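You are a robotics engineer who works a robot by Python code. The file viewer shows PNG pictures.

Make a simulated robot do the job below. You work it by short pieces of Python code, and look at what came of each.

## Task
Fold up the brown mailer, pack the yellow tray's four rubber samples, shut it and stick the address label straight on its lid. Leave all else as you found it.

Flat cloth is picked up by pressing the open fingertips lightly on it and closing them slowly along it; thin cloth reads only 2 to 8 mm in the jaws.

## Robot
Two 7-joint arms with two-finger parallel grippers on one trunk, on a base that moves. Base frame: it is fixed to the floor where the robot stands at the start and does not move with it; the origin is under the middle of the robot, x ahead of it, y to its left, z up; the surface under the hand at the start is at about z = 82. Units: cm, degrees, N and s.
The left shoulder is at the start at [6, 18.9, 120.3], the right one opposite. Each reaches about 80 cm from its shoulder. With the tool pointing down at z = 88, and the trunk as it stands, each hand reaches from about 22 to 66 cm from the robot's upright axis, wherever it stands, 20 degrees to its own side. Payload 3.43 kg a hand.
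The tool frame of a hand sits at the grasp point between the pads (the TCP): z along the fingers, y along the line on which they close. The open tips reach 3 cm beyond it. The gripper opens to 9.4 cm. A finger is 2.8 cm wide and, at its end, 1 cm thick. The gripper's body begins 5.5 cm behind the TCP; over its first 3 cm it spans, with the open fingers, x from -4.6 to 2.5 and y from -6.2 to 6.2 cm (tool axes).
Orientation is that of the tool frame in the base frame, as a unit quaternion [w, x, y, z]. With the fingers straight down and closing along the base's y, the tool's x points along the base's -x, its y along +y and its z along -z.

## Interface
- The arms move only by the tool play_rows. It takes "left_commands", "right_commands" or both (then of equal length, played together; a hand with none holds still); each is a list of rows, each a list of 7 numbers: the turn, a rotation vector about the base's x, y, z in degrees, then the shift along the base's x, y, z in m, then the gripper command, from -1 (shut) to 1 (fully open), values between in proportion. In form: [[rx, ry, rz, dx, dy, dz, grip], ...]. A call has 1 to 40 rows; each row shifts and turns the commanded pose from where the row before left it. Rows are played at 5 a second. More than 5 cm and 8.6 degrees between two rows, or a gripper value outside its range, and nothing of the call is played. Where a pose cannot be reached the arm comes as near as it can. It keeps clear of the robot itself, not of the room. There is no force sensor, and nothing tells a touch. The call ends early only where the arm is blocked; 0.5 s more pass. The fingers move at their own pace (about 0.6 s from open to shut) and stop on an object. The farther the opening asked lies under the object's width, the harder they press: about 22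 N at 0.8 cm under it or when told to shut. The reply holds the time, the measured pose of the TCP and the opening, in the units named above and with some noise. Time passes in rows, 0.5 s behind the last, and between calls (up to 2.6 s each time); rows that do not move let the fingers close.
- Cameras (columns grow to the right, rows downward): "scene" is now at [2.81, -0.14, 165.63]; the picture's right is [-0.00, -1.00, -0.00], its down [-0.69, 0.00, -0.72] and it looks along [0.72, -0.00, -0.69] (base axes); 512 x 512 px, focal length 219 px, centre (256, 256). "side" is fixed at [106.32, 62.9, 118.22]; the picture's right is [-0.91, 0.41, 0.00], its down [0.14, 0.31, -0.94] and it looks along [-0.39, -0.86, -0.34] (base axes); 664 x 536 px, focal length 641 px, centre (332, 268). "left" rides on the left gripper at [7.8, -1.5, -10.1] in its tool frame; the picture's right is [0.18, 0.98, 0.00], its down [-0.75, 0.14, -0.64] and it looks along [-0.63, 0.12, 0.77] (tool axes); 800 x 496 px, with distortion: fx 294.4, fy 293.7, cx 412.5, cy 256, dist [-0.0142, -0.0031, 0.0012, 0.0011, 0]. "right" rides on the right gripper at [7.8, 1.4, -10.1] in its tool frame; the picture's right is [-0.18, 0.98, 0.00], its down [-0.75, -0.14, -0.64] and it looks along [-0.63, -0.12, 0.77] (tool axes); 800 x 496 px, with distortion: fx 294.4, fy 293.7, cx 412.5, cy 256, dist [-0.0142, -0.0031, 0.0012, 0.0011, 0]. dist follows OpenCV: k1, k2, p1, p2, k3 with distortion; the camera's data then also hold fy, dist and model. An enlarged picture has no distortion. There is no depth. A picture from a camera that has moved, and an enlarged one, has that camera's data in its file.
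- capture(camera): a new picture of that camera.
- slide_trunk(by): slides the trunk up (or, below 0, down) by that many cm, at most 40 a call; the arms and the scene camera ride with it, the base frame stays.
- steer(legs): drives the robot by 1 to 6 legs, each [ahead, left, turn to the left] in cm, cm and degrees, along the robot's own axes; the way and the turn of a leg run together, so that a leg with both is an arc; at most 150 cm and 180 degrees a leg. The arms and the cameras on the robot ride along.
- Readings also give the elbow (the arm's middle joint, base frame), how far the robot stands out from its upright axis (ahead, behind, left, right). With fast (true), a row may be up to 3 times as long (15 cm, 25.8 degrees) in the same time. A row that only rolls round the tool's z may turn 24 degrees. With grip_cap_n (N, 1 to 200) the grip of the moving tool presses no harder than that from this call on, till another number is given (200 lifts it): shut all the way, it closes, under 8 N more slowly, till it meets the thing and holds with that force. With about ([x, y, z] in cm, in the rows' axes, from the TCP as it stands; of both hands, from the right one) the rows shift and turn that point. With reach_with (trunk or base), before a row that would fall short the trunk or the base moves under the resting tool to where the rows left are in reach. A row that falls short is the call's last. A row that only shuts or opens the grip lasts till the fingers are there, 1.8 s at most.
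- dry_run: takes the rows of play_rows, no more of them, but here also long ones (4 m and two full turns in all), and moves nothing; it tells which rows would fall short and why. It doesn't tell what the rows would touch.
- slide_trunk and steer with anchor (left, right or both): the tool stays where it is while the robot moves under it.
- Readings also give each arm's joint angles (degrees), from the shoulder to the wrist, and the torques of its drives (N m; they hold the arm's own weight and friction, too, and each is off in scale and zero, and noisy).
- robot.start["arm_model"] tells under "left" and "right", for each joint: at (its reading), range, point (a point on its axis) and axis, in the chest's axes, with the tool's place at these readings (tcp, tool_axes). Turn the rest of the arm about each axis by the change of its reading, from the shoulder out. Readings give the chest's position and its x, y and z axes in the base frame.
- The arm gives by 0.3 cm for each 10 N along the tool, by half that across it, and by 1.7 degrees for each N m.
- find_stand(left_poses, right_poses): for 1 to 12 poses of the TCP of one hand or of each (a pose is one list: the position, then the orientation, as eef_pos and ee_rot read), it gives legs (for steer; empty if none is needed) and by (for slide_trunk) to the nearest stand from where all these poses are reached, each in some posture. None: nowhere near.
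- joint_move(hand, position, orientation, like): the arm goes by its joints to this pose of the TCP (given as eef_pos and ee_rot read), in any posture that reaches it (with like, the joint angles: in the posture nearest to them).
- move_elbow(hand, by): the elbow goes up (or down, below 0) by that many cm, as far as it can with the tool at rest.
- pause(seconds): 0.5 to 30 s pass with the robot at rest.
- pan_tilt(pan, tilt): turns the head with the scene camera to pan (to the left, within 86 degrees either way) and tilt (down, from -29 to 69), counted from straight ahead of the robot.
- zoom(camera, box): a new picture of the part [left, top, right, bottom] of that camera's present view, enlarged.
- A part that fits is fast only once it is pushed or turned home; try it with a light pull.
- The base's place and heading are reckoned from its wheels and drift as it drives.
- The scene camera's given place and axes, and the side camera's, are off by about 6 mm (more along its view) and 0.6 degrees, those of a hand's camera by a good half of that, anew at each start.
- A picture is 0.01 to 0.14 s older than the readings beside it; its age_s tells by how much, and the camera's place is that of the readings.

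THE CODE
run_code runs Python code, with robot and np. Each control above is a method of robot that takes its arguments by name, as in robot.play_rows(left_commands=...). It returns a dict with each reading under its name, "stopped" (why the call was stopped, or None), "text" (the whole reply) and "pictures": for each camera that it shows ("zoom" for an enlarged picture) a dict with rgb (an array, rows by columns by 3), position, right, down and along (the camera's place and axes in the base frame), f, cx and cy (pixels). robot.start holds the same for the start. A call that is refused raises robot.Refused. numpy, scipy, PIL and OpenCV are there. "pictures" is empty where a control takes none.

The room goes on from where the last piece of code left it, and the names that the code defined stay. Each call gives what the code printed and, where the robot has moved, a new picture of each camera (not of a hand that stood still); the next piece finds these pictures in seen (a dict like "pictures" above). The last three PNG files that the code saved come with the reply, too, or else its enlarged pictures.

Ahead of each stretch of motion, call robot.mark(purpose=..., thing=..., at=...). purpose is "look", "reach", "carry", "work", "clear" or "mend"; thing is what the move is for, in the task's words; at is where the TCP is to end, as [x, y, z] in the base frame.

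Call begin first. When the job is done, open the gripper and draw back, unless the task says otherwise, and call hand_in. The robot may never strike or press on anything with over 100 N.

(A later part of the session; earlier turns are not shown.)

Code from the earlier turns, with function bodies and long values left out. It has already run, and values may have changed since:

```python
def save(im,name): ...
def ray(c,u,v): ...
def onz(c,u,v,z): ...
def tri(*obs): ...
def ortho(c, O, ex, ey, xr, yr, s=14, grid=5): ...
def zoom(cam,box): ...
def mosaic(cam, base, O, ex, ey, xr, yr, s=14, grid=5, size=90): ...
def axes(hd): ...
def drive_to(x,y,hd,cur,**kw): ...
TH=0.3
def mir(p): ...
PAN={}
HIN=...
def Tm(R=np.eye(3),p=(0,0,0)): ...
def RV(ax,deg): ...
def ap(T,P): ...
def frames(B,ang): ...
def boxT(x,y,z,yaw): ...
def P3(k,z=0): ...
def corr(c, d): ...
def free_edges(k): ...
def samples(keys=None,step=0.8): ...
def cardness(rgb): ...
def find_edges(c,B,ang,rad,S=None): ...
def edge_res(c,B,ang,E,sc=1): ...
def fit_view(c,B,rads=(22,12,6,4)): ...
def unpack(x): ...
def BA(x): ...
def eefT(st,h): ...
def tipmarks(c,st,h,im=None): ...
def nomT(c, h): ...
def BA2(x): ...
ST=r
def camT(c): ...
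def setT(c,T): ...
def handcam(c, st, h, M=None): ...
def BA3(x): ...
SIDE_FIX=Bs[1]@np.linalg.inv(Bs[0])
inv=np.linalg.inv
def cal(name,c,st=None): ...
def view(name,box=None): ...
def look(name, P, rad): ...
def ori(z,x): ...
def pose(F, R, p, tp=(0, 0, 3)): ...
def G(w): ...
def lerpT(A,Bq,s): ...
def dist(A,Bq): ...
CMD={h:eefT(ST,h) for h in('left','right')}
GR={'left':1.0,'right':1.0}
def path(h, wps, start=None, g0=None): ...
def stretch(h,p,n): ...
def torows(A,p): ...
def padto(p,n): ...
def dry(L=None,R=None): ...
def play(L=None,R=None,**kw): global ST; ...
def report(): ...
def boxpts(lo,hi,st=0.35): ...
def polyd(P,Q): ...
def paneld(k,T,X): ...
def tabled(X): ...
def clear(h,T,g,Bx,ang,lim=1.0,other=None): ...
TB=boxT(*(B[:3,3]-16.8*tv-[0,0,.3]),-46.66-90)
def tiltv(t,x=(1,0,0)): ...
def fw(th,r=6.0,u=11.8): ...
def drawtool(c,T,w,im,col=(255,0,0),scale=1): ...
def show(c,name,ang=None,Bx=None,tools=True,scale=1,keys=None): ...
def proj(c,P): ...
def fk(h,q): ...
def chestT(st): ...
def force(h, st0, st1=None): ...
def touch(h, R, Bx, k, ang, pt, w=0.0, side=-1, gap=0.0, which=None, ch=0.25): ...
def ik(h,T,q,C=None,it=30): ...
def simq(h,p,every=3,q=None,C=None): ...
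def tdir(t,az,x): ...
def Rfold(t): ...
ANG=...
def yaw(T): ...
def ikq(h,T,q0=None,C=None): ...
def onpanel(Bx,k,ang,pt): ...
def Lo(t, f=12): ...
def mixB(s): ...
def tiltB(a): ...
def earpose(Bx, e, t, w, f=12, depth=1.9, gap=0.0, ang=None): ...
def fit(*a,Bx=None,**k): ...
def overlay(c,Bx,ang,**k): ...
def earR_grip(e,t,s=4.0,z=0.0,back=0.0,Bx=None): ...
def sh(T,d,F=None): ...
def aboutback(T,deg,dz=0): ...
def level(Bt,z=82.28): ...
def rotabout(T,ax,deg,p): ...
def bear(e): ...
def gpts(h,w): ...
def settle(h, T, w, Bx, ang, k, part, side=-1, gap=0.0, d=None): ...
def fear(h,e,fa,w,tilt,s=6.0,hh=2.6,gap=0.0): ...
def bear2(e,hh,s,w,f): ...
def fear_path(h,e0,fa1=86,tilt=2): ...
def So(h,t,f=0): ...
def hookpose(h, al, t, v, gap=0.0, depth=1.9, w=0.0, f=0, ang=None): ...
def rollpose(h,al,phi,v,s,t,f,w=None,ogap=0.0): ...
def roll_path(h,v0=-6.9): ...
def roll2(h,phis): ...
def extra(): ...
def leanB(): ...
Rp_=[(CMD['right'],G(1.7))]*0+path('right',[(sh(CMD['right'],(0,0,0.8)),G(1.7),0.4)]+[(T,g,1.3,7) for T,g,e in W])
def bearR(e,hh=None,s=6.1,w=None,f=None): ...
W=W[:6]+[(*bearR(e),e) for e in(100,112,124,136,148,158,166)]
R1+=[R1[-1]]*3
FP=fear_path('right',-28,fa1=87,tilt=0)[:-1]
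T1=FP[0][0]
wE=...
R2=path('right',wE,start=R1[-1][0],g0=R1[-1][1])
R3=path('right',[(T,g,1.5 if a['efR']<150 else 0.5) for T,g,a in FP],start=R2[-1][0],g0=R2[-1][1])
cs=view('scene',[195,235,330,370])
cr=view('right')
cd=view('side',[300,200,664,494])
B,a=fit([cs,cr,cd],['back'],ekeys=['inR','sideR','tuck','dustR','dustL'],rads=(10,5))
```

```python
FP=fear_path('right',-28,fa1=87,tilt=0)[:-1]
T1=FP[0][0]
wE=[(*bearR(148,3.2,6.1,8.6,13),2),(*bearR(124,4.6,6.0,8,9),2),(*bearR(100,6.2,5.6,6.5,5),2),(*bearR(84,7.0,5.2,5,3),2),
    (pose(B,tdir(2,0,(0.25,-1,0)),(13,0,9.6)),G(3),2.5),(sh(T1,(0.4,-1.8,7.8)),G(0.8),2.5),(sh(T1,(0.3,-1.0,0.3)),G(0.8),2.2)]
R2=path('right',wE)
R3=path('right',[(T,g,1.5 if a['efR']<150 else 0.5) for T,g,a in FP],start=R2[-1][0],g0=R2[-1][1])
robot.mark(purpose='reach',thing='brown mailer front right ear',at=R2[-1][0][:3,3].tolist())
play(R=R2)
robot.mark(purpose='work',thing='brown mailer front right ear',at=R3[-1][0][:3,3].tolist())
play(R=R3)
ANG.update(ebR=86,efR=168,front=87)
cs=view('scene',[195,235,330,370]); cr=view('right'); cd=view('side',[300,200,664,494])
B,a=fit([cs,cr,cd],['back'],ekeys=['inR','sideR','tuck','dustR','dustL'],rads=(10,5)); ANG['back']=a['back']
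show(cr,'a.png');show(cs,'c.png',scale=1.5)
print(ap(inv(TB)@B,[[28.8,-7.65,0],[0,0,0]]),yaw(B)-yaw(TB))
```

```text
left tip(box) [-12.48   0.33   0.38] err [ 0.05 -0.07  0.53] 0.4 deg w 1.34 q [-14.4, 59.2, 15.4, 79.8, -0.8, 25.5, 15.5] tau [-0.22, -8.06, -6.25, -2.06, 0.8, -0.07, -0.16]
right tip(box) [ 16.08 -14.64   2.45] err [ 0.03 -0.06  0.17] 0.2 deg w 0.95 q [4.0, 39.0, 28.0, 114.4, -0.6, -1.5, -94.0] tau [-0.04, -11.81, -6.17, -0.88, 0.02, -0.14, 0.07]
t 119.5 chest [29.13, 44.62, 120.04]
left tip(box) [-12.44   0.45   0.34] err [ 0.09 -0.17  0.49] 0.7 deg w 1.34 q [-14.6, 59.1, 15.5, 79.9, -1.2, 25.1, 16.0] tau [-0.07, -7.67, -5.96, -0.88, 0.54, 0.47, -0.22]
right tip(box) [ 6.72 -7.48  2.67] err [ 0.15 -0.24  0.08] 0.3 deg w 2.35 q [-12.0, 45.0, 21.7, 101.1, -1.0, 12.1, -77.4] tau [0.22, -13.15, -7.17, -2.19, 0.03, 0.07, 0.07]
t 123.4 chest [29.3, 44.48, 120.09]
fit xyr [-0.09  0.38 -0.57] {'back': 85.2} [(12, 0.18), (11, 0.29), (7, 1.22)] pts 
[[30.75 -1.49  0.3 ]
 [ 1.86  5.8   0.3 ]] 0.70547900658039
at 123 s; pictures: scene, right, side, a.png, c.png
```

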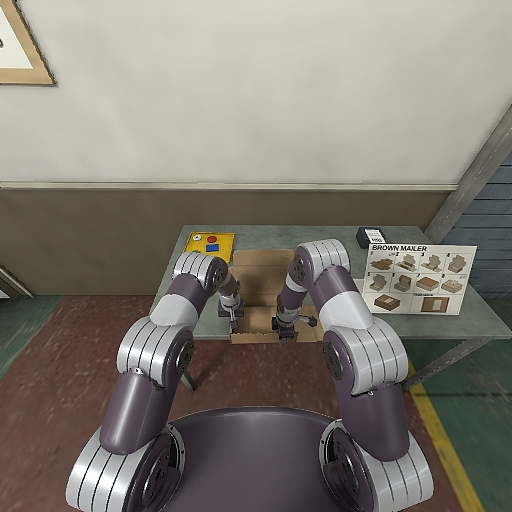

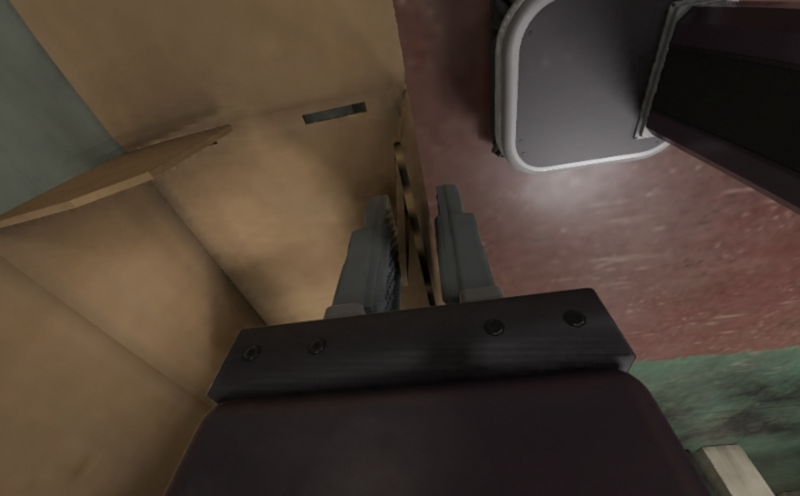

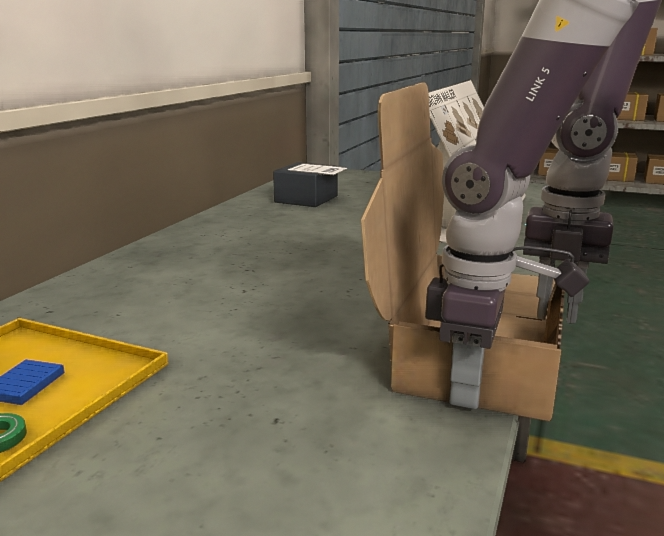

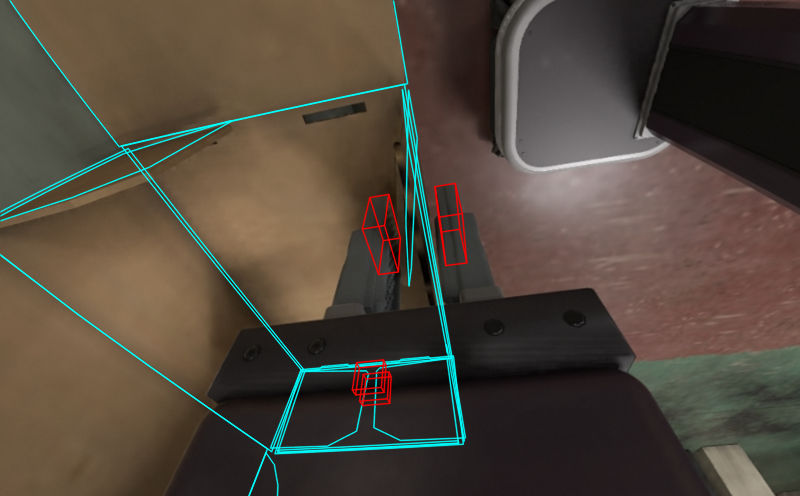

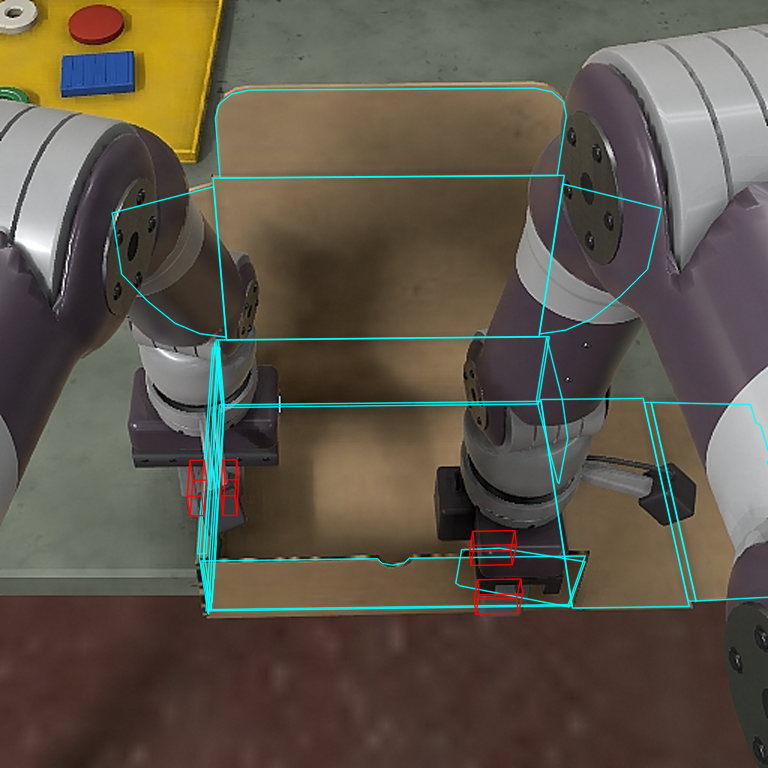

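```python
import inspect
names=['save','zoom','view','look','cal','proj','ray','onz','tri','ortho','mosaic','axes','frames','P3','fit','show','level','yaw','Tm','RV','ap','inv','boxT','lerpT','ori','tiltv','tdir','So','pose','sh','rotabout','G','eefT','path','stretch','dry','play','extra','force','clear','gpts','touch','settle','fk','ik','ikq','simq','fear','fear_path','bearR','hookpose','rollpose','roll_path','roll2','drive_to']
for k,v in PAN.items(): print(k,np.round(v,2).tolist())
print(HIN); print(TH); print(SIDE_FIX)
print(ST['text'])
cs=view('scene',[195,235,330,370]); cd=view('side',[300,200,664,494]); cr=view('right'); cl=view('left')
save(cs['rgb'],'a.png'); save(cd['rgb'],'b.png'); save(cr['rgb'],'c.png')
```

```text
base [[-12.5, -8.16], [12.5, -8.16], [12.5, 8.16], [-12.5, 8.16]]
front [[-12.28, -15.99], [-1.01, -15.99], [-0.71, -15.28], [0.0, -14.98], [0.71, -15.28], [1.01, -15.99], [12.28, -15.99], [12.28, -8.16], [-12.28, -8.16]]
back [[-12.28, 8.16], [12.28, 8.16], [12.28, 16.04], [-12.28, 16.04]]
lid [[-11.52, 16.04], [11.52, 16.04], [11.52, 32.0], [-11.52, 32.0]]
tuck [[-11.06, 32.0], [11.06, 32.0], [11.06, 37.04], [10.77, 38.15], [9.95, 38.96], [8.83, 39.27], [-8.83, 39.27], [-9.95, 38.96], [-10.77, 38.15], [-11.06, 37.04]]
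ebR [[12.28, 8.5], [19.78, 8.5], [20.09, 8.8], [20.09, 14.17], [17.71, 15.43], [12.28, 15.81]]
ebL [[-12.28, 15.81], [-17.71, 15.43], [-20.09, 14.17], [-20.09, 8.8], [-19.78, 8.5], [-12.28, 8.5]]
efR [[12.28, -15.81], [17.71, -15.43], [20.09, -14.17], [20.09, -8.8], [19.78, -8.5], [12.28, -8.5]]
efL [[-12.28, -8.5], [-19.78, -8.5], [-20.09, -8.8], [-20.09, -14.17], [-17.71, -15.43], [-12.28, -15.81]]
sideR [[12.5, -8.32], [20.52, -8.32], [20.52, 8.32], [12.5, 8.32]]
sideL [[-12.5, 8.32], [-20.52, 8.32], [-20.52, -8.32], [-12.5, -8.32]]
spR [[20.52, -7.94], [21.07, -7.94], [21.07, 7.94], [20.52, 7.94]]
spL [[-20.52, 7.94], [-21.07, 7.94], [-21.07, -7.94], [-20.52, -7.94]]
inR [[21.07, -7.94], [28.78, -7.65], [28.78, -6.02], [29.1, -5.82], [29.1, -2.88], [28.78, -2.68], [28.78, 2.68], [29.1, 2.88], [29.1, 5.82], [28.78, 6.02], [28.78, 7.65], [21.07, 7.94]]
inL [[-21.07, 7.94], [-28.78, 7.65], [-28.78, 6.02], [-29.1, 5.82], [-29.1, 2.88], [-28.78, 2.68], [-28.78, -2.68], [-29.1, -2.88], [-29.1, -5.82], [-28.78, -6.02], [-28.78, -7.65], [-21.07, -7.94]]
dustR [[11.52, 16.34], [13.41, 16.75], [15.13, 17.91], [16.9, 20.29], [18.44, 23.07], [18.44, 28.94], [11.52, 31.24]]
dustL [[-11.52, 31.24], [-18.44, 28.94], [-18.44, 23.07], [-16.9, 20.29], [-15.13, 17.91], [-13.41, 16.75], [-11.52, 16.34]]
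{'front': ('base', (0.0, -8.15672), (-1, 0, 0)), 'back': ('base', (0.0, 8.15672), (1, 0, 0)), 'lid': ('back', (0.0, 16.0402), (1, 0, 0)), 'tuck': ('lid', (0.0, 31.99944), (1, 0, 0)), 'efR': ('front', (12.27556, 0.0), (0, -1, 0)), 'ebR': ('back', (12.27556, 0.0), (0, -1, 0)), 'sideR': ('base', (12.4982, 0.0), (0, -1, 0)), 'spR': ('sideR', (20.52336, 0.0), (0, -1, 0)), 'inR': ('spR', (21.06984, 0.0), (0, -1, 0)), 'dustR': ('lid', (11.51656, 0.0), (0, -1, 0)), 'efL': ('front', (-12.27556, 0.0), (0, 1, 0)), 'ebL': ('back', (-12.27556, 0.0), (0, 1, 0)), 'sideL': ('base', (-12.4982, 0.0), (0, 1, 0)), 'spL': ('sideL', (-20.52336, 0.0), (0, 1, 0)), 'inL': ('spL', (-21.06984, 0.0), (0, 1, 0)), 'dustL': ('lid', (-11.51656, 0.0), (0, 1, 0))}
0.3
[[ 1.    0.02  0.   -0.94]
 [-0.02  1.    0.    0.34]
 [ 0.    0.    1.    0.  ]
 [ 0.    0.    0.    1.  ]]
clock: 123.4
left_eef_pos: [69.07, 14.41, 85.62]
left_ee_rot: [0.006, 0.389, 0.921, 0.001]
left_gripper_width: 1.34
left_joint angles: [-14.6, 59.1, 15.5, 79.9, -1.2, 25.1, 16.0]
left_joint torques: [-0.07, -7.67, -5.96, -0.88, 0.54, 0.47, -0.22]
left_elbow: [61.53, 27.52, 129.22]
right_eef_pos: [49.91, 6.6, 87.95]
right_ee_rot: [-0.001, -0.377, 0.926, -0.001]
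right_gripper_width: 2.35
right_joint angles: [-12.0, 45.0, 21.7, 101.1, -1.0, 12.1, -77.4]
right_joint torques: [0.22, -13.15, -7.17, -2.19, 0.03, 0.07, 0.07]
right_elbow: [42.5, 12.06, 134.39]
right joints allow a turn about the tool's z of: [250.0, -90.0]
trunk travel left (down, up): [-77.2, 21.8]
robot x, y, heading: [29.32, 44.59, -46.0]
stands out: [54.3, 24.5, 26.9, 26.7]
chest position: [29.3, 44.48, 120.09]
chest axes: [[0.6927, -0.7212, -0.0008], [0.7212, 0.6927, 0.0002], [0.0005, -0.0007, 1.0]]
head pan, tilt: [-0.2, 43.7]
at 123 s; pictures: a.png, b.png, c.png
```

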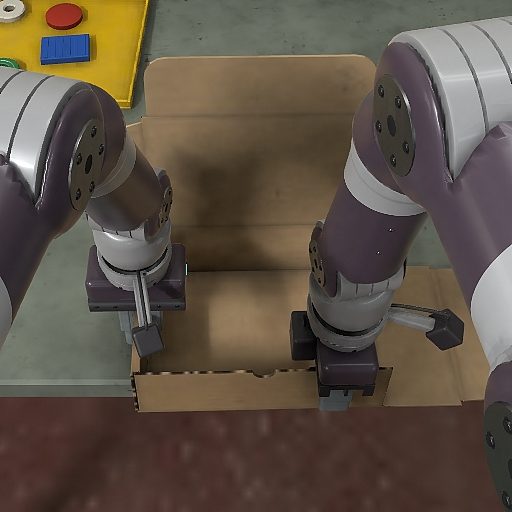

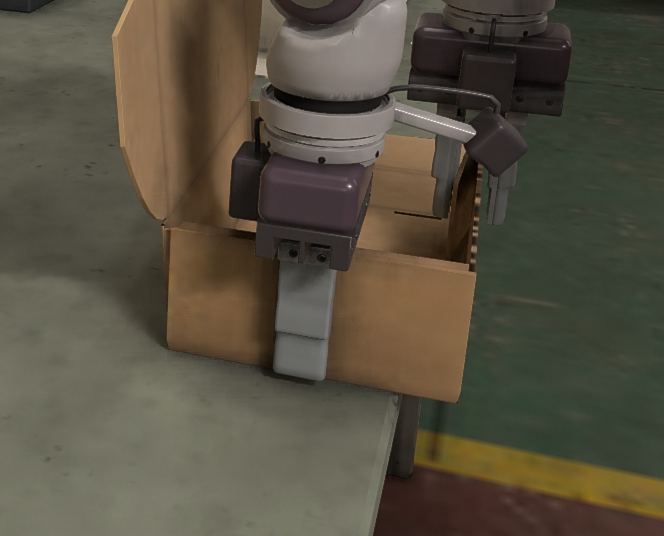

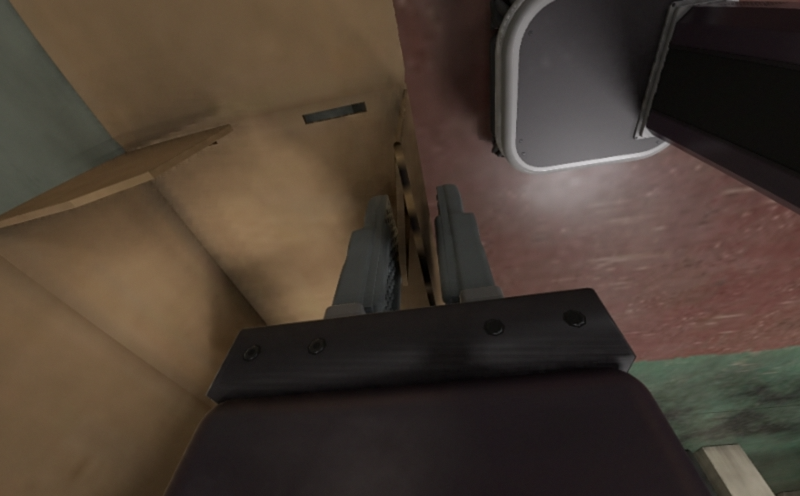

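```python
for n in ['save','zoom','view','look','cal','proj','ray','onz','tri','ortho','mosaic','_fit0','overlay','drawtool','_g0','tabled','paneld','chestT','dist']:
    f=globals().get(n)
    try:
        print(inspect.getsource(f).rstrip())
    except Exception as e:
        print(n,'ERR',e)
show(cs,'a.png',scale=2); show(cr,'b.png',scale=1); show(cl,'c.png')
```

```text
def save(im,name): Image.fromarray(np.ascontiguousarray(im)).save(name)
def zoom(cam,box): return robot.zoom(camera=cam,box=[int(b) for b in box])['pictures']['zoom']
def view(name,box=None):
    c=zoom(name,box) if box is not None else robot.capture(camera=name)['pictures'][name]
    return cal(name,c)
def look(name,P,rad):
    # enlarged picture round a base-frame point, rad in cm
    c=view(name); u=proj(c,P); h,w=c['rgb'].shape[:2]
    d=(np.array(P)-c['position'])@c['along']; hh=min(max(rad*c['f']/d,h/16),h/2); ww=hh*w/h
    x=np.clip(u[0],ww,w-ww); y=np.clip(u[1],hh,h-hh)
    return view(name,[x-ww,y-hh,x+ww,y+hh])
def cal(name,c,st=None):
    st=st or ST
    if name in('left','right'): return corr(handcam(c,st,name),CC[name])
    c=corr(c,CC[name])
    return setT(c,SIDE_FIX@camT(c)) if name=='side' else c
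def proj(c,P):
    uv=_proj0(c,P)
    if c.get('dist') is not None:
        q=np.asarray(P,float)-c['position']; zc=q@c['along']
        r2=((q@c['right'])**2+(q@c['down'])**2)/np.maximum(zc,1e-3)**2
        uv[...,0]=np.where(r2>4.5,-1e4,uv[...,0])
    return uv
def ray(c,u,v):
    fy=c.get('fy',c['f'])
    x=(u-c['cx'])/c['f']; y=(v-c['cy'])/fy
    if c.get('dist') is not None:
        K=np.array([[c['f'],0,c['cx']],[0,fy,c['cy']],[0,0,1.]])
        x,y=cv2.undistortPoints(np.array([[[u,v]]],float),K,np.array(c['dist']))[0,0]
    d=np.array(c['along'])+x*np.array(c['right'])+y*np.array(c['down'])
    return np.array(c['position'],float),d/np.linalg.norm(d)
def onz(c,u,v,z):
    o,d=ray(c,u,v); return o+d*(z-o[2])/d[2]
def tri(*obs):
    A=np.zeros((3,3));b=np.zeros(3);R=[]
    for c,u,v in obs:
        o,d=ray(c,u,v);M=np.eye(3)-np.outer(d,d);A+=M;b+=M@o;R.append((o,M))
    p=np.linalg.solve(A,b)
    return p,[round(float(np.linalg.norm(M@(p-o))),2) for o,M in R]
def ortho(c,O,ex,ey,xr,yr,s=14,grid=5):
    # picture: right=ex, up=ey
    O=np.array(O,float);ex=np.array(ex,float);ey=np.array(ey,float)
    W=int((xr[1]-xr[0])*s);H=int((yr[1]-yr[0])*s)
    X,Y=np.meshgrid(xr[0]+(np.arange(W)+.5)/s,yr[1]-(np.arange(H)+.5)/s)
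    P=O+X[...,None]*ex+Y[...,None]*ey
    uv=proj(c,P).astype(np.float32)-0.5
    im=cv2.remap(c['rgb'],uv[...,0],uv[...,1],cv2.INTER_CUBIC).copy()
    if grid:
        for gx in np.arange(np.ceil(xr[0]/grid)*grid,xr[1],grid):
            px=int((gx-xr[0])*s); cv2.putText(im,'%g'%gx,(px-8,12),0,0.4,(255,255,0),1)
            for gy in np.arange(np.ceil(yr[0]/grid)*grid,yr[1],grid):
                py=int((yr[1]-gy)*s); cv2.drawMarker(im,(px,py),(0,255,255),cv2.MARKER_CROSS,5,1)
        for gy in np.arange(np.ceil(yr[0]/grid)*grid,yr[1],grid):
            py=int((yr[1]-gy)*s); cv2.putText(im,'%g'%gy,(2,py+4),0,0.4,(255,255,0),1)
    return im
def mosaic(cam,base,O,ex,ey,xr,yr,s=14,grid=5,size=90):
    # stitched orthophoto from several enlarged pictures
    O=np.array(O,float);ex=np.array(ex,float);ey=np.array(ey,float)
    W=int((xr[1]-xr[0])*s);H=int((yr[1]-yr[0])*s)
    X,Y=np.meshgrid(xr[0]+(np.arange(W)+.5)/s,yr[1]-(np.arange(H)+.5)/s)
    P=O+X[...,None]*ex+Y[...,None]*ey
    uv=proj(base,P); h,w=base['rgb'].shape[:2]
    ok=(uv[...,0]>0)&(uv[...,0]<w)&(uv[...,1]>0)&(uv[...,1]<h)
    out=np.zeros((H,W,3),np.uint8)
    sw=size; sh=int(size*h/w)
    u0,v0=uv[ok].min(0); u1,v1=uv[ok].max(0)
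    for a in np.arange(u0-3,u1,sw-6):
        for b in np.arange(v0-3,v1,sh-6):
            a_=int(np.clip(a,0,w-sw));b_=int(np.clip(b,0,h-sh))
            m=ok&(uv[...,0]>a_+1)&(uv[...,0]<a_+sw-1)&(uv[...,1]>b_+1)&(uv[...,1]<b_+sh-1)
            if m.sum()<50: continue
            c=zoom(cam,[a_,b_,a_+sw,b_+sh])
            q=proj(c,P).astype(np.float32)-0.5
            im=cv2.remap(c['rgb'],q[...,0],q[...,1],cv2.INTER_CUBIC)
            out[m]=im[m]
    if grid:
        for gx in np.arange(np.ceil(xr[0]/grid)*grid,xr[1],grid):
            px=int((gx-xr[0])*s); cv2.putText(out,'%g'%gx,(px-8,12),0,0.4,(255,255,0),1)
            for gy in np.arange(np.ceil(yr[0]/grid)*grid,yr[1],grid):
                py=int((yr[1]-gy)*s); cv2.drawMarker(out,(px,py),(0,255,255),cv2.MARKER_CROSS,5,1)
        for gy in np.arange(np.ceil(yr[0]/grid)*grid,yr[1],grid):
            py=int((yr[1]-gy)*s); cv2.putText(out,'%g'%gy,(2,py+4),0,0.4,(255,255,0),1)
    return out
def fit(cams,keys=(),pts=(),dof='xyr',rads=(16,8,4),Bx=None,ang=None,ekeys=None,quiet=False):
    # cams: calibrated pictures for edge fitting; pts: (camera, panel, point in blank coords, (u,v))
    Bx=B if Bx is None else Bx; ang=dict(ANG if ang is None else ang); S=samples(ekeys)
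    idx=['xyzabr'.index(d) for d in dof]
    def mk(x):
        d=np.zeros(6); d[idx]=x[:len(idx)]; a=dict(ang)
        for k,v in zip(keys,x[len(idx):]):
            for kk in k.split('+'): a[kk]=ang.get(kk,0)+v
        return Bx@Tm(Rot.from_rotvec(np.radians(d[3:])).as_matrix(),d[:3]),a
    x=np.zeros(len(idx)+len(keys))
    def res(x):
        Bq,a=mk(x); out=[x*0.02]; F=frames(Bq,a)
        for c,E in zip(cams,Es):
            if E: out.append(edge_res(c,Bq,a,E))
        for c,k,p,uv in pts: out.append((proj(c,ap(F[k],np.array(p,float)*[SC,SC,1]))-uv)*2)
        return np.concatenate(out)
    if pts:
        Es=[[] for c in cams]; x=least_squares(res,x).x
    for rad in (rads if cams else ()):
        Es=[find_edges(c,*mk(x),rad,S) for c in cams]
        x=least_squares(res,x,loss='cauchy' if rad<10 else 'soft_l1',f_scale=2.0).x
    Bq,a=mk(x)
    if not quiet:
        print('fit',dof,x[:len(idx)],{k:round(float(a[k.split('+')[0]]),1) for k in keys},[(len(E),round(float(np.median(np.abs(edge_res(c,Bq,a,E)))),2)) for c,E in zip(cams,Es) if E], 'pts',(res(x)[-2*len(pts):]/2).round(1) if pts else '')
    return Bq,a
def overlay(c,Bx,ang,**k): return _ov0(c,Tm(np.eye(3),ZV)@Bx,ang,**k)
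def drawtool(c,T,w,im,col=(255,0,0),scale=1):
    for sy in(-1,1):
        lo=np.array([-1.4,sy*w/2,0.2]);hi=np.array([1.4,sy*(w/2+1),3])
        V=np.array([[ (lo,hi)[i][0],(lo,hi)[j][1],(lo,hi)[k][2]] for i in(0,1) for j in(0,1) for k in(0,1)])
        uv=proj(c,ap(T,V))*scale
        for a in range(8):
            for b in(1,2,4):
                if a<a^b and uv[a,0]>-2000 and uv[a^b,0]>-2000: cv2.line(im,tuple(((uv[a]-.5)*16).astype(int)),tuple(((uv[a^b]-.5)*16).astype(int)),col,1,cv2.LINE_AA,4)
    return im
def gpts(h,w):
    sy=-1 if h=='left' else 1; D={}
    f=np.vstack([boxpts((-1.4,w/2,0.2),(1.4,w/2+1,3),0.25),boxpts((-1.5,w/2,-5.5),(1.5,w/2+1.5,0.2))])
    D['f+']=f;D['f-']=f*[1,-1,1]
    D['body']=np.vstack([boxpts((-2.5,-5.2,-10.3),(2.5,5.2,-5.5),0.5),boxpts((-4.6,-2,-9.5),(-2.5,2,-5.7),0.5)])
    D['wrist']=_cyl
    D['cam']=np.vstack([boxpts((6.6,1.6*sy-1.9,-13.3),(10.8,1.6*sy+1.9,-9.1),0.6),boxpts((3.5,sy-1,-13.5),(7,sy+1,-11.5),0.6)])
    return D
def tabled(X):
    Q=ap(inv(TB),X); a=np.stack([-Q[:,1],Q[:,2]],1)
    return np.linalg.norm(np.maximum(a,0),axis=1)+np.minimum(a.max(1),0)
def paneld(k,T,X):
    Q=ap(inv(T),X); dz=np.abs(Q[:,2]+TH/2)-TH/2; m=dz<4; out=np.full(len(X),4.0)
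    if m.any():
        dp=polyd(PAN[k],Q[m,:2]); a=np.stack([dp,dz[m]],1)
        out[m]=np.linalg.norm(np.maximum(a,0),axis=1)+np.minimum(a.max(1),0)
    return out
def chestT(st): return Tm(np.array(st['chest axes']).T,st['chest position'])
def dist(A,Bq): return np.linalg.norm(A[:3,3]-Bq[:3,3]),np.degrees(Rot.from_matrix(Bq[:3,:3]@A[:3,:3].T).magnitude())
at 123 s; pictures: a.png, b.png, c.png
```

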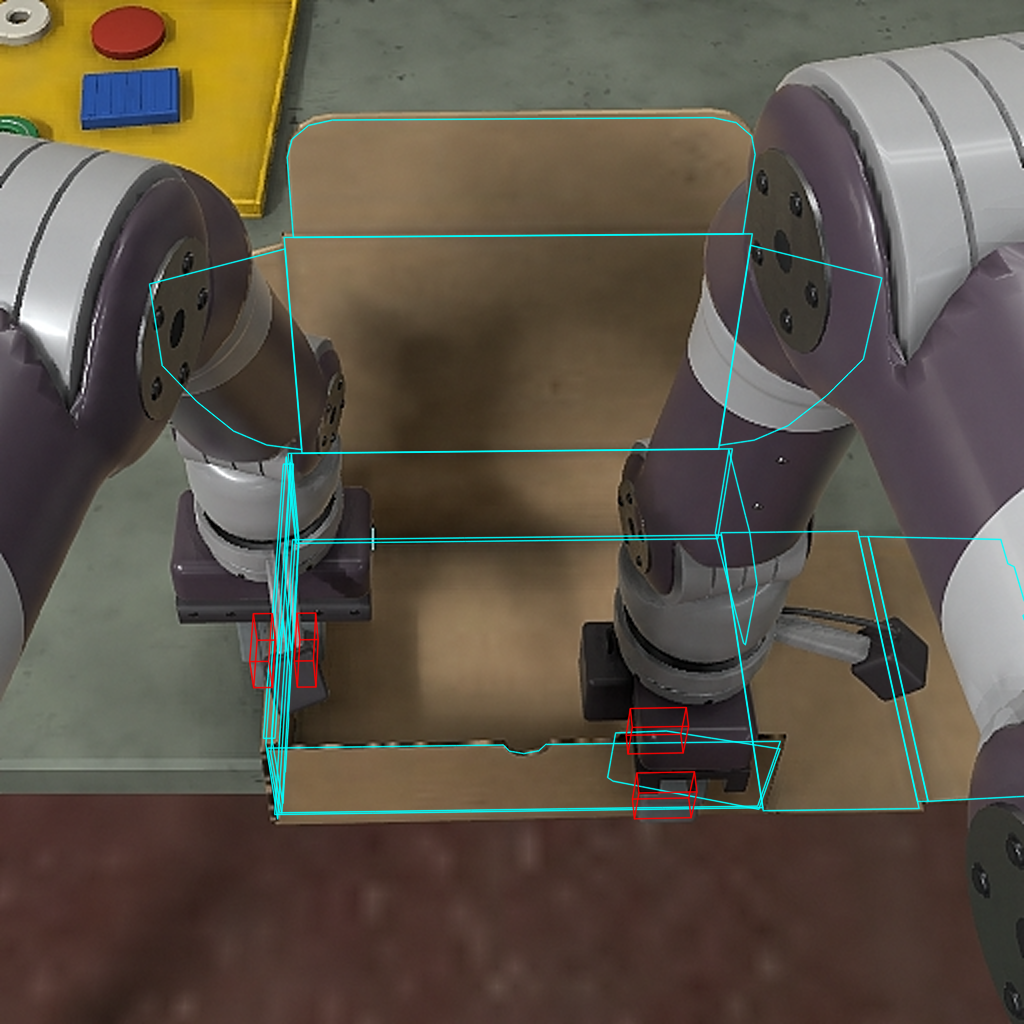

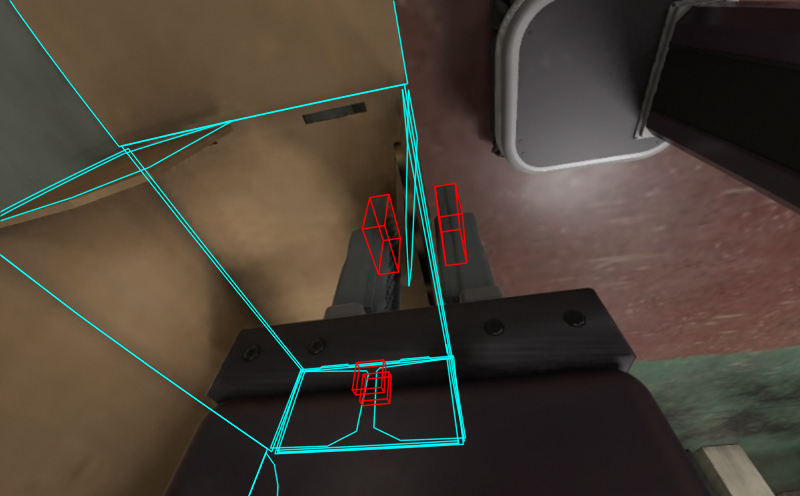

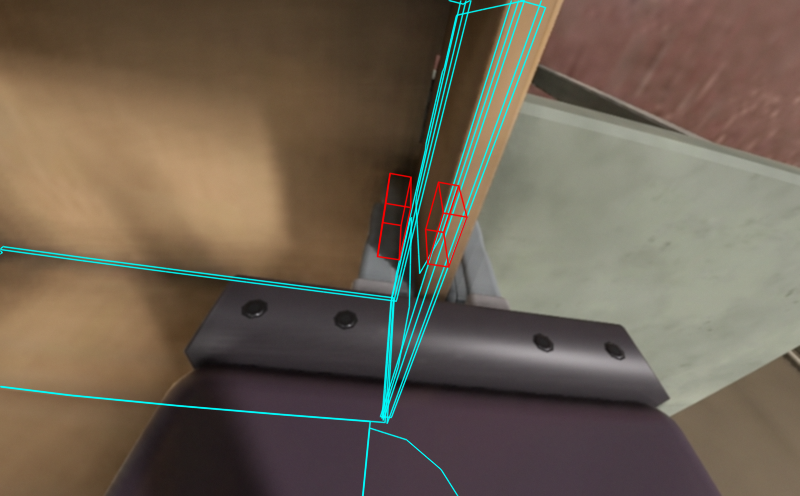

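```python
c1=look('right',ap(B,[12,4,4]),9)
Bq,aq=fit([cr,c1],keys=['ebR'],dof='',ekeys=['ebR'],ang={**ANG,'ebR':92},rads=(12,6,4))
show(c1,'a.png',ang=aq)
print(inv(TB)@B)
print('L cmd tip',ap(inv(B)@CMD['left'],[0,0,3]),'R cmd tip',ap(inv(B)@CMD['right'],[0,0,3]),GR)
print((inv(B)@CMD['left'])[:3,:3],(inv(B)@CMD['right'])[:3,:3])
fp=fear_path('right',98,fa1=87,tilt=0)
for T,g,a in fp: print(a['efR'],a['front'],ap(inv(B)@T,[0,0,3]),(g+1)*4.7,clear('right',T,g,B,{**a,'ebR':92},0.8))
```

```text
fit  [] {'ebR': 92.0} [] pts 
[[ 1.   -0.01  0.    1.86]
 [ 0.01  1.    0.    5.8 ]
 [ 0.    0.    1.    0.3 ]
 [ 0.    0.    0.    1.  ]]
L cmd tip [-12.41  -0.27  -0.15] R cmd tip [ 6.82 -8.07  2.59] {'left': np.float64(-1.0), 'right': np.float64(-0.4925987824117618)}
[[ 0.   -1.   -0.01]
 [-1.   -0.   -0.  ]
 [-0.    0.01 -1.  ]] [[ 1.    0.01  0.  ]
 [ 0.01 -1.    0.  ]
 [ 0.    0.   -1.  ]]
98 87.0 [13.08 -6.29  2.82] 7.718700793306436 ['f-/efR -0.00']
112 87.0 [11.48 -6.02  2.82] 7.297563033249877 ['f+/front 0.75', 'f-/efR -0.00']
126 87.0 [ 9.93 -5.96  2.79] 6.300554466309477 ['f+/front 0.19', 'f-/efR -0.00']
140 87.0 [ 8.51 -6.31  2.74] 5.258943614864106 ['f+/front 0.03', 'f-/efR -0.00']
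154 87.0 [ 7.37 -6.97  2.67] 3.980575539234346 ['f+/front 0.05', 'f-/efR 0.00']
168 87.0 [ 6.65 -7.76  2.59] 2.3847857226647204 ['f+/front 0.05', 'f-/efR 0.00']
174 87.0 [ 6.21 -8.11  2.55] 1.6724898664540406 ['f+/front 0.05', 'f+/efR 0.55', 'f-/front 0.79', 'f-/efR 0.00']
at 123 s; pictures: a.png
```

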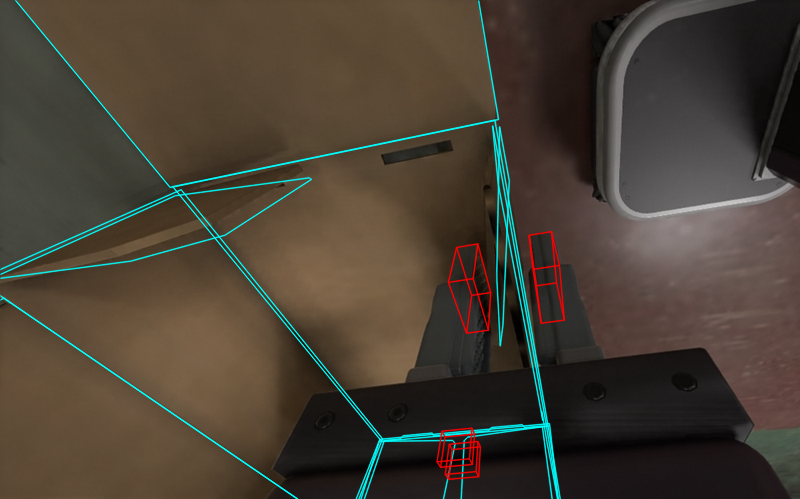

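```python
report()
B_old=B.copy(); dy=-3.5; piv=(-12.4,-0.2,0)
L0=CMD['left']; R0=CMD['right']
Le=sh(L0,(0,0,0.42))
Lw=[(Le,-1,0.42)]+[(rotabout(Le,(0,0,1),dy*s,piv),-1,0.3,1.2) for s in(1/3,2/3,1)]
Rw=[(R0,None,1)]+[(rotabout(R0,(0,0,1),dy*s,piv),None,0.4,1.2) for s in(1/3,2/3,1)]
Lp=[(w[0],-1) for w in Lw]; Rp=[(w[0],GR['right']) for w in Rw]
B=rotabout(B,(0,0,1),dy,piv)
Lp.append((sh(Lp[-1][0],(0,0,-0.25)),-1)); Rp.append(Rp[-1])
fp=fear_path('right',98,fa1=87,tilt=0)
rel=[(T,g) for T,g,a in fp if a['efR']<160][::-1]
Rp2=path('right',[(T,g,1.0) for T,g in rel],start=Rp[-1][0],g0=Rp[-1][1])
print(len(Rp2)); dry(L=Lp,R=Rp+Rp2)
robot.mark(purpose='work',thing='brown mailer: turn it so its right flap overhangs, ease the front right ear back',at=[float(x) for x in Rp2[-1][0][:3,3]])
play(L=Lp,R=Rp+Rp2); extra()
ANG['efR']=98; ANG['ebR']=90
cs=view('scene',[195,235,330,370]); cr=view('right'); cd=view('side',[300,200,664,494])
show(cs,'a.png',scale=2); show(cr,'b.png'); show(cd,'c.png')
```

```text
left tip(box) [-12.34  -0.05   0.34] err [ 0.09 -0.17  0.49] 0.7 deg w 1.34 q [-14.6, 59.1, 15.5, 79.9, -1.2, 25.1, 16.0] tau [-0.07, -7.67, -5.96, -0.88, 0.54, 0.47, -0.22]
right tip(box) [ 6.89 -7.79  2.67] err [ 0.15 -0.24  0.08] 0.3 deg w 2.35 q [-12.0, 45.0, 21.7, 101.1, -1.0, 12.1, -77.4] tau [0.22, -13.15, -7.17, -2.19, 0.03, 0.07, 0.07]
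t 123.4 chest [29.3, 44.48, 120.09]
8
left 5 rows: every row is in reach
right 13 rows: every row is in reach
left tip(box) [-12.43  -0.2    0.21] err [ 0.06 -0.01  0.19] 0.6 deg w 1.34 q [-14.5, 58.9, 15.8, 80.2, -1.0, 24.7, 12.0] tau [0.68, -10.04, -6.88, -1.67, 0.32, 0.16, -0.09]
right tip(box) [13.06 -6.19  3.1 ] err [ 0.08 -0.06  0.28] 0.1 deg w 7.72 q [-2.7, 43.9, 22.5, 102.0, 0.1, 11.5, -84.2] tau [-0.23, -13.04, -7.71, -2.61, -0.05, 0.0, 0.11]
t 127.5 chest [29.29, 44.44, 120.09]
at 128 s; pictures: scene, right, left, side, a.png, b.png, c.png
```

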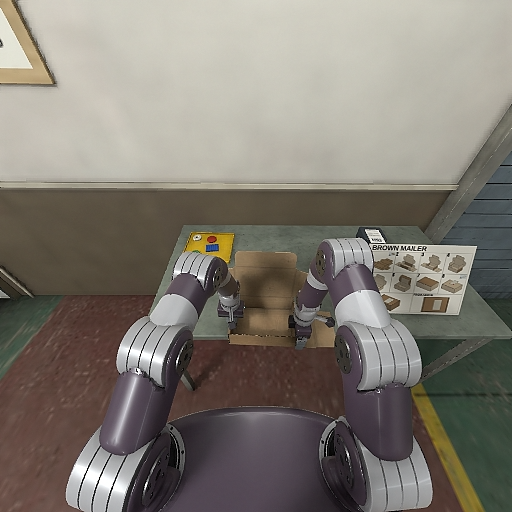

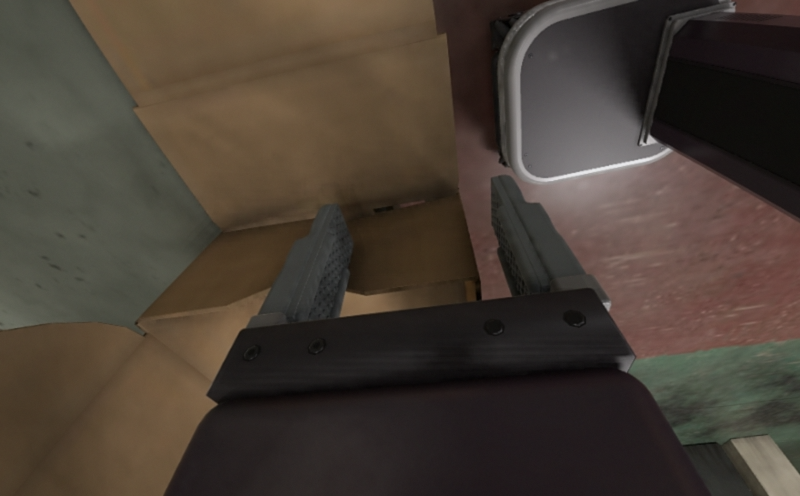

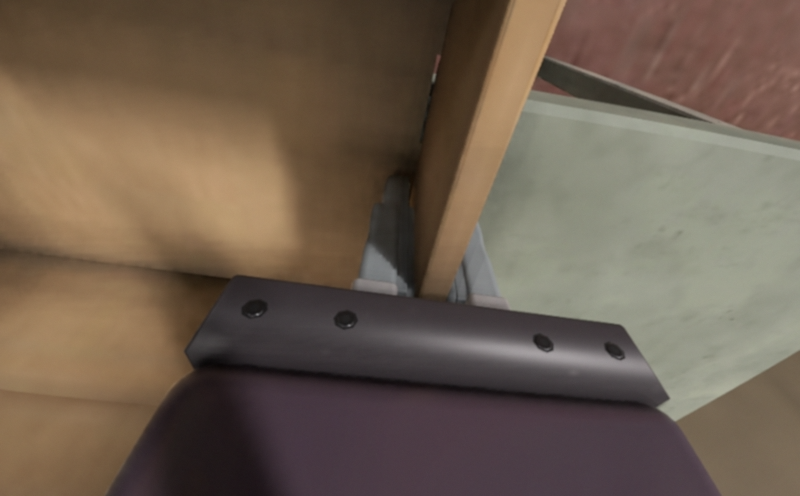

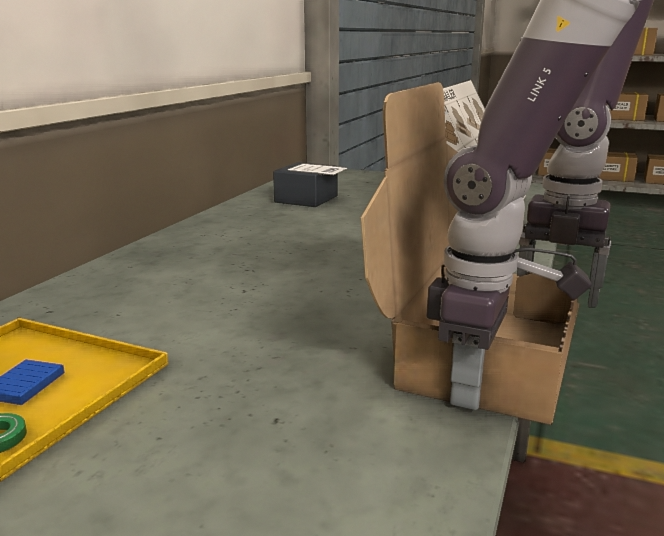

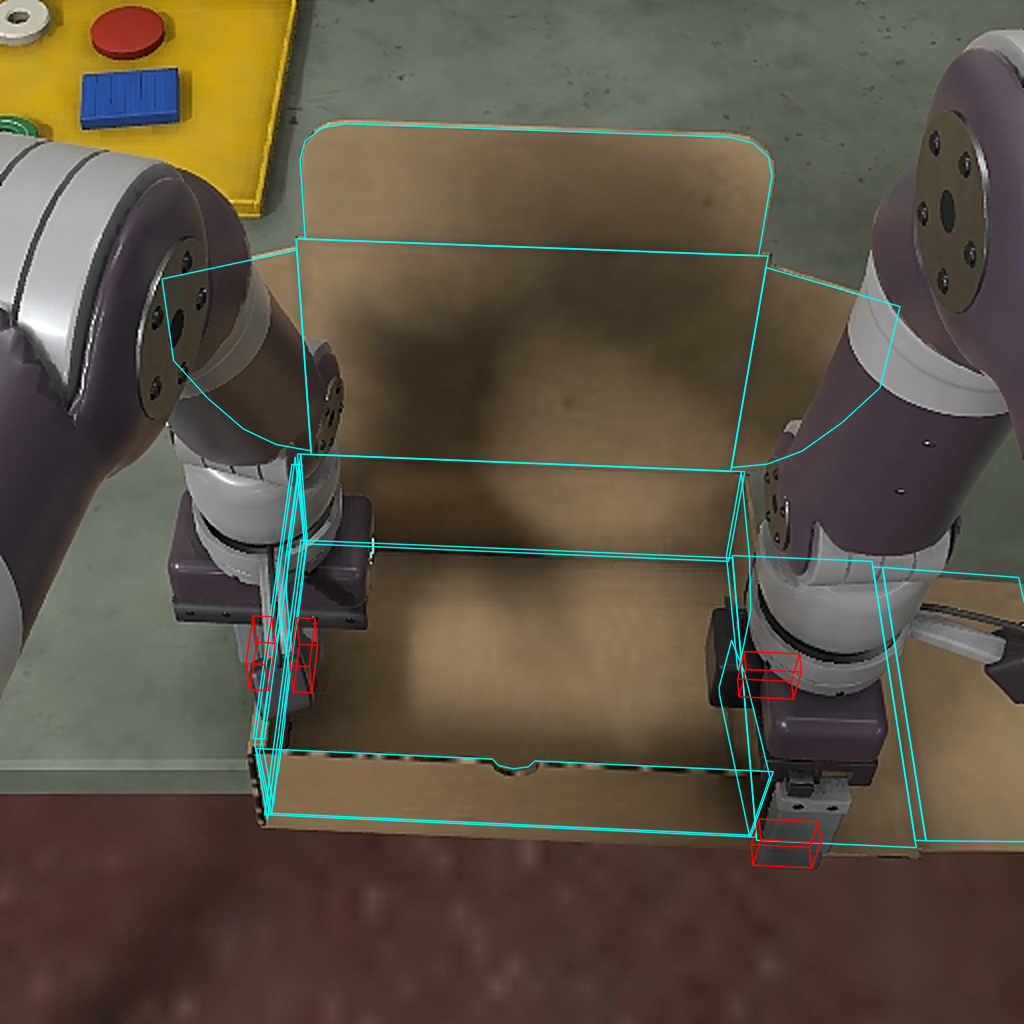

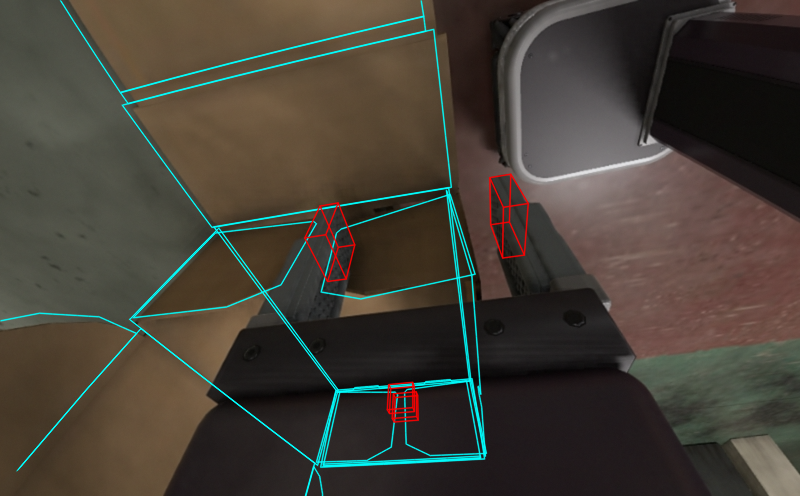

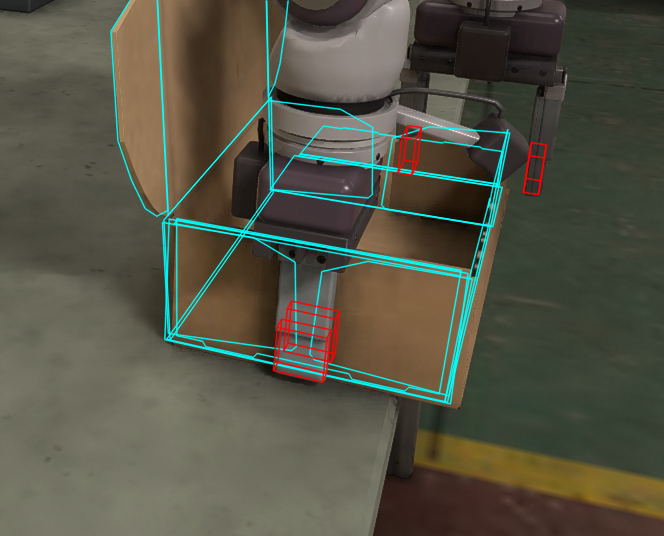

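```python
c1=look('right',ap(B,[12,0,4]),9); cs2=view('scene',[225,265,360,400]); 
Bq,aq=fit([cr,cs,cs2],keys=[],dof='xyr',ekeys=['sideR','inR','spR','lid','tuck','dustR'],rads=(12,6,4))
print(inv(B)@Bq)
show(c1,'a.png',Bx=Bq,tools=False,keys=['sideR','efR','ebR','base']); save(c1['rgb'],'b.png'); show(cs2,'c.png',Bx=Bq,scale=2)
```

```text
fit xyr [ 0.12 -0.45  0.09] {} [(16, 0.42), (17, 0.33), (12, 0.33)] pts 
[[ 1.   -0.    0.    0.12]
 [ 0.    1.    0.   -0.45]
 [ 0.    0.    1.    0.  ]
 [ 0.    0.    0.    1.  ]]
at 128 s; pictures: a.png, b.png, c.png
```

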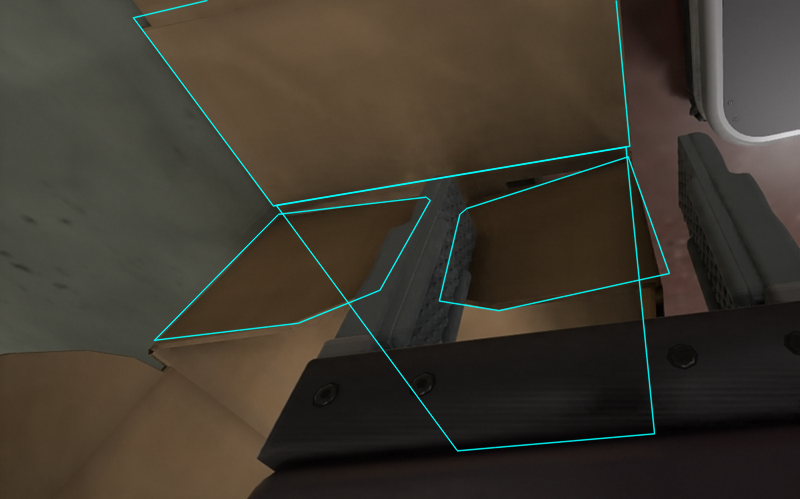

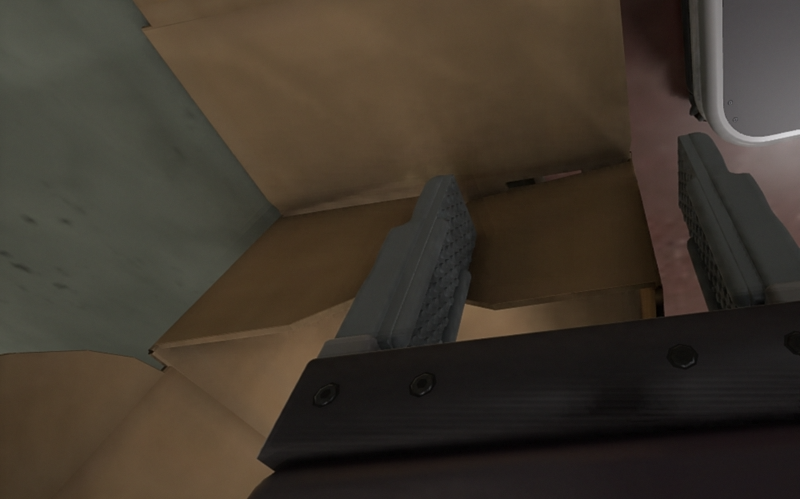

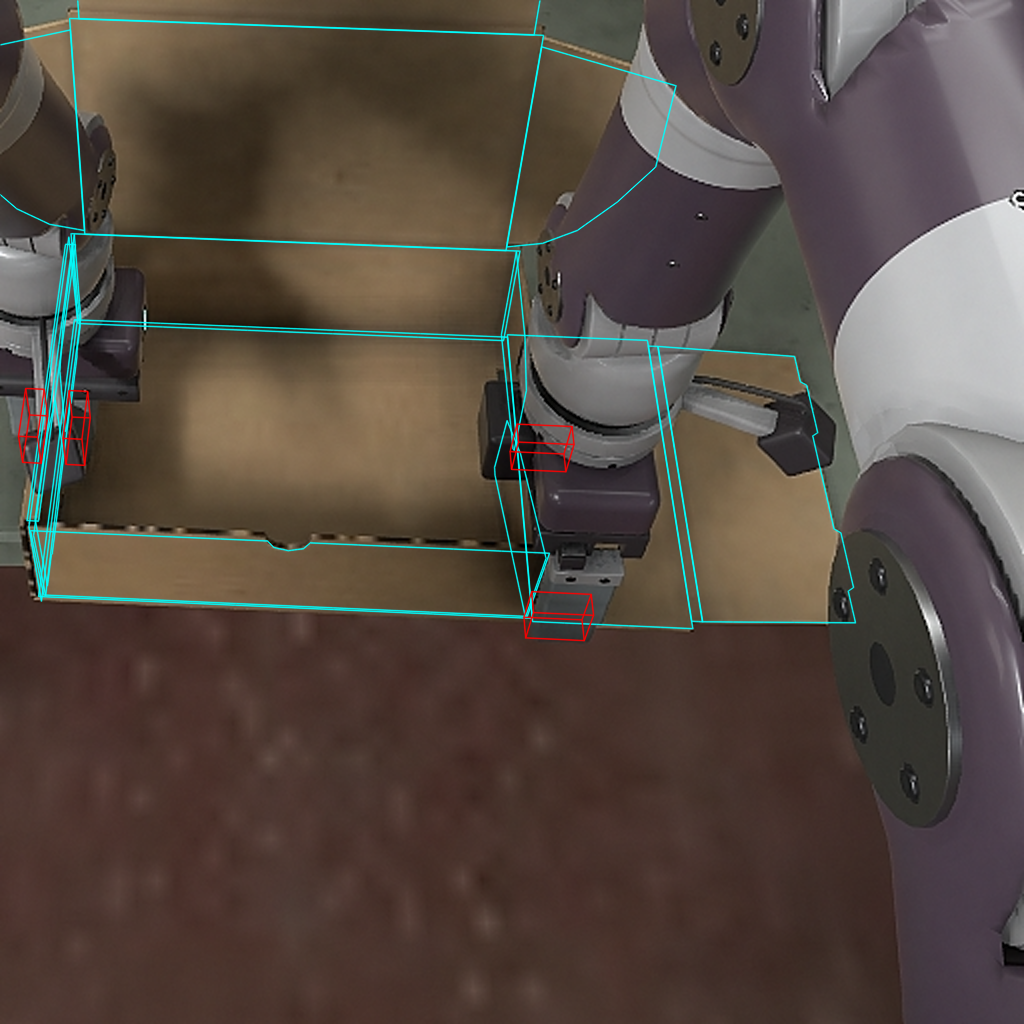

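```python
B=Bq; ANG['front']=89
T1=sh(CMD['right'],(1.6,0,0.1)); T2=sh(CMD['right'],(3.6,-0.3,0.8))
Rp=path('right',[(T1,None,0.55),(T2,G(6.5),1.2)])
robot.mark(purpose='clear',thing='brown mailer: front right ear',at=[float(x) for x in T2[:3,3]])
play(R=Rp); extra()
c1=look('right',ap(B,[12,0,4]),9); cd=view('side',[400,220,664,433])
ANG['efR']=90
show(c1,'a.png',tools=False,keys=['sideR','efR','ebR','base']); save(c1['rgb'],'b.png'); save(cd['rgb'],'c.png')
```

```text
left tip(box) [-12.55   0.27   0.19] err [ 0.05 -0.01  0.17] 0.7 deg w 1.34 q [-14.5, 58.9, 15.8, 80.2, -1.0, 24.7, 11.9] tau [0.78, -10.82, -6.92, -1.65, 0.17, -0.59, 0.08]
right tip(box) [16.58 -6.02  3.81] err [ 0.06 -0.13  0.19] 0.2 deg w 6.53 q [3.1, 42.0, 22.8, 103.6, 1.1, 11.6, -90.9] tau [-0.46, -12.34, -7.67, -2.64, -0.05, 0.01, 0.13]
t 129.0 chest [29.25, 44.59, 119.98]
at 129 s; pictures: scene, right, side, a.png, b.png, c.png
```

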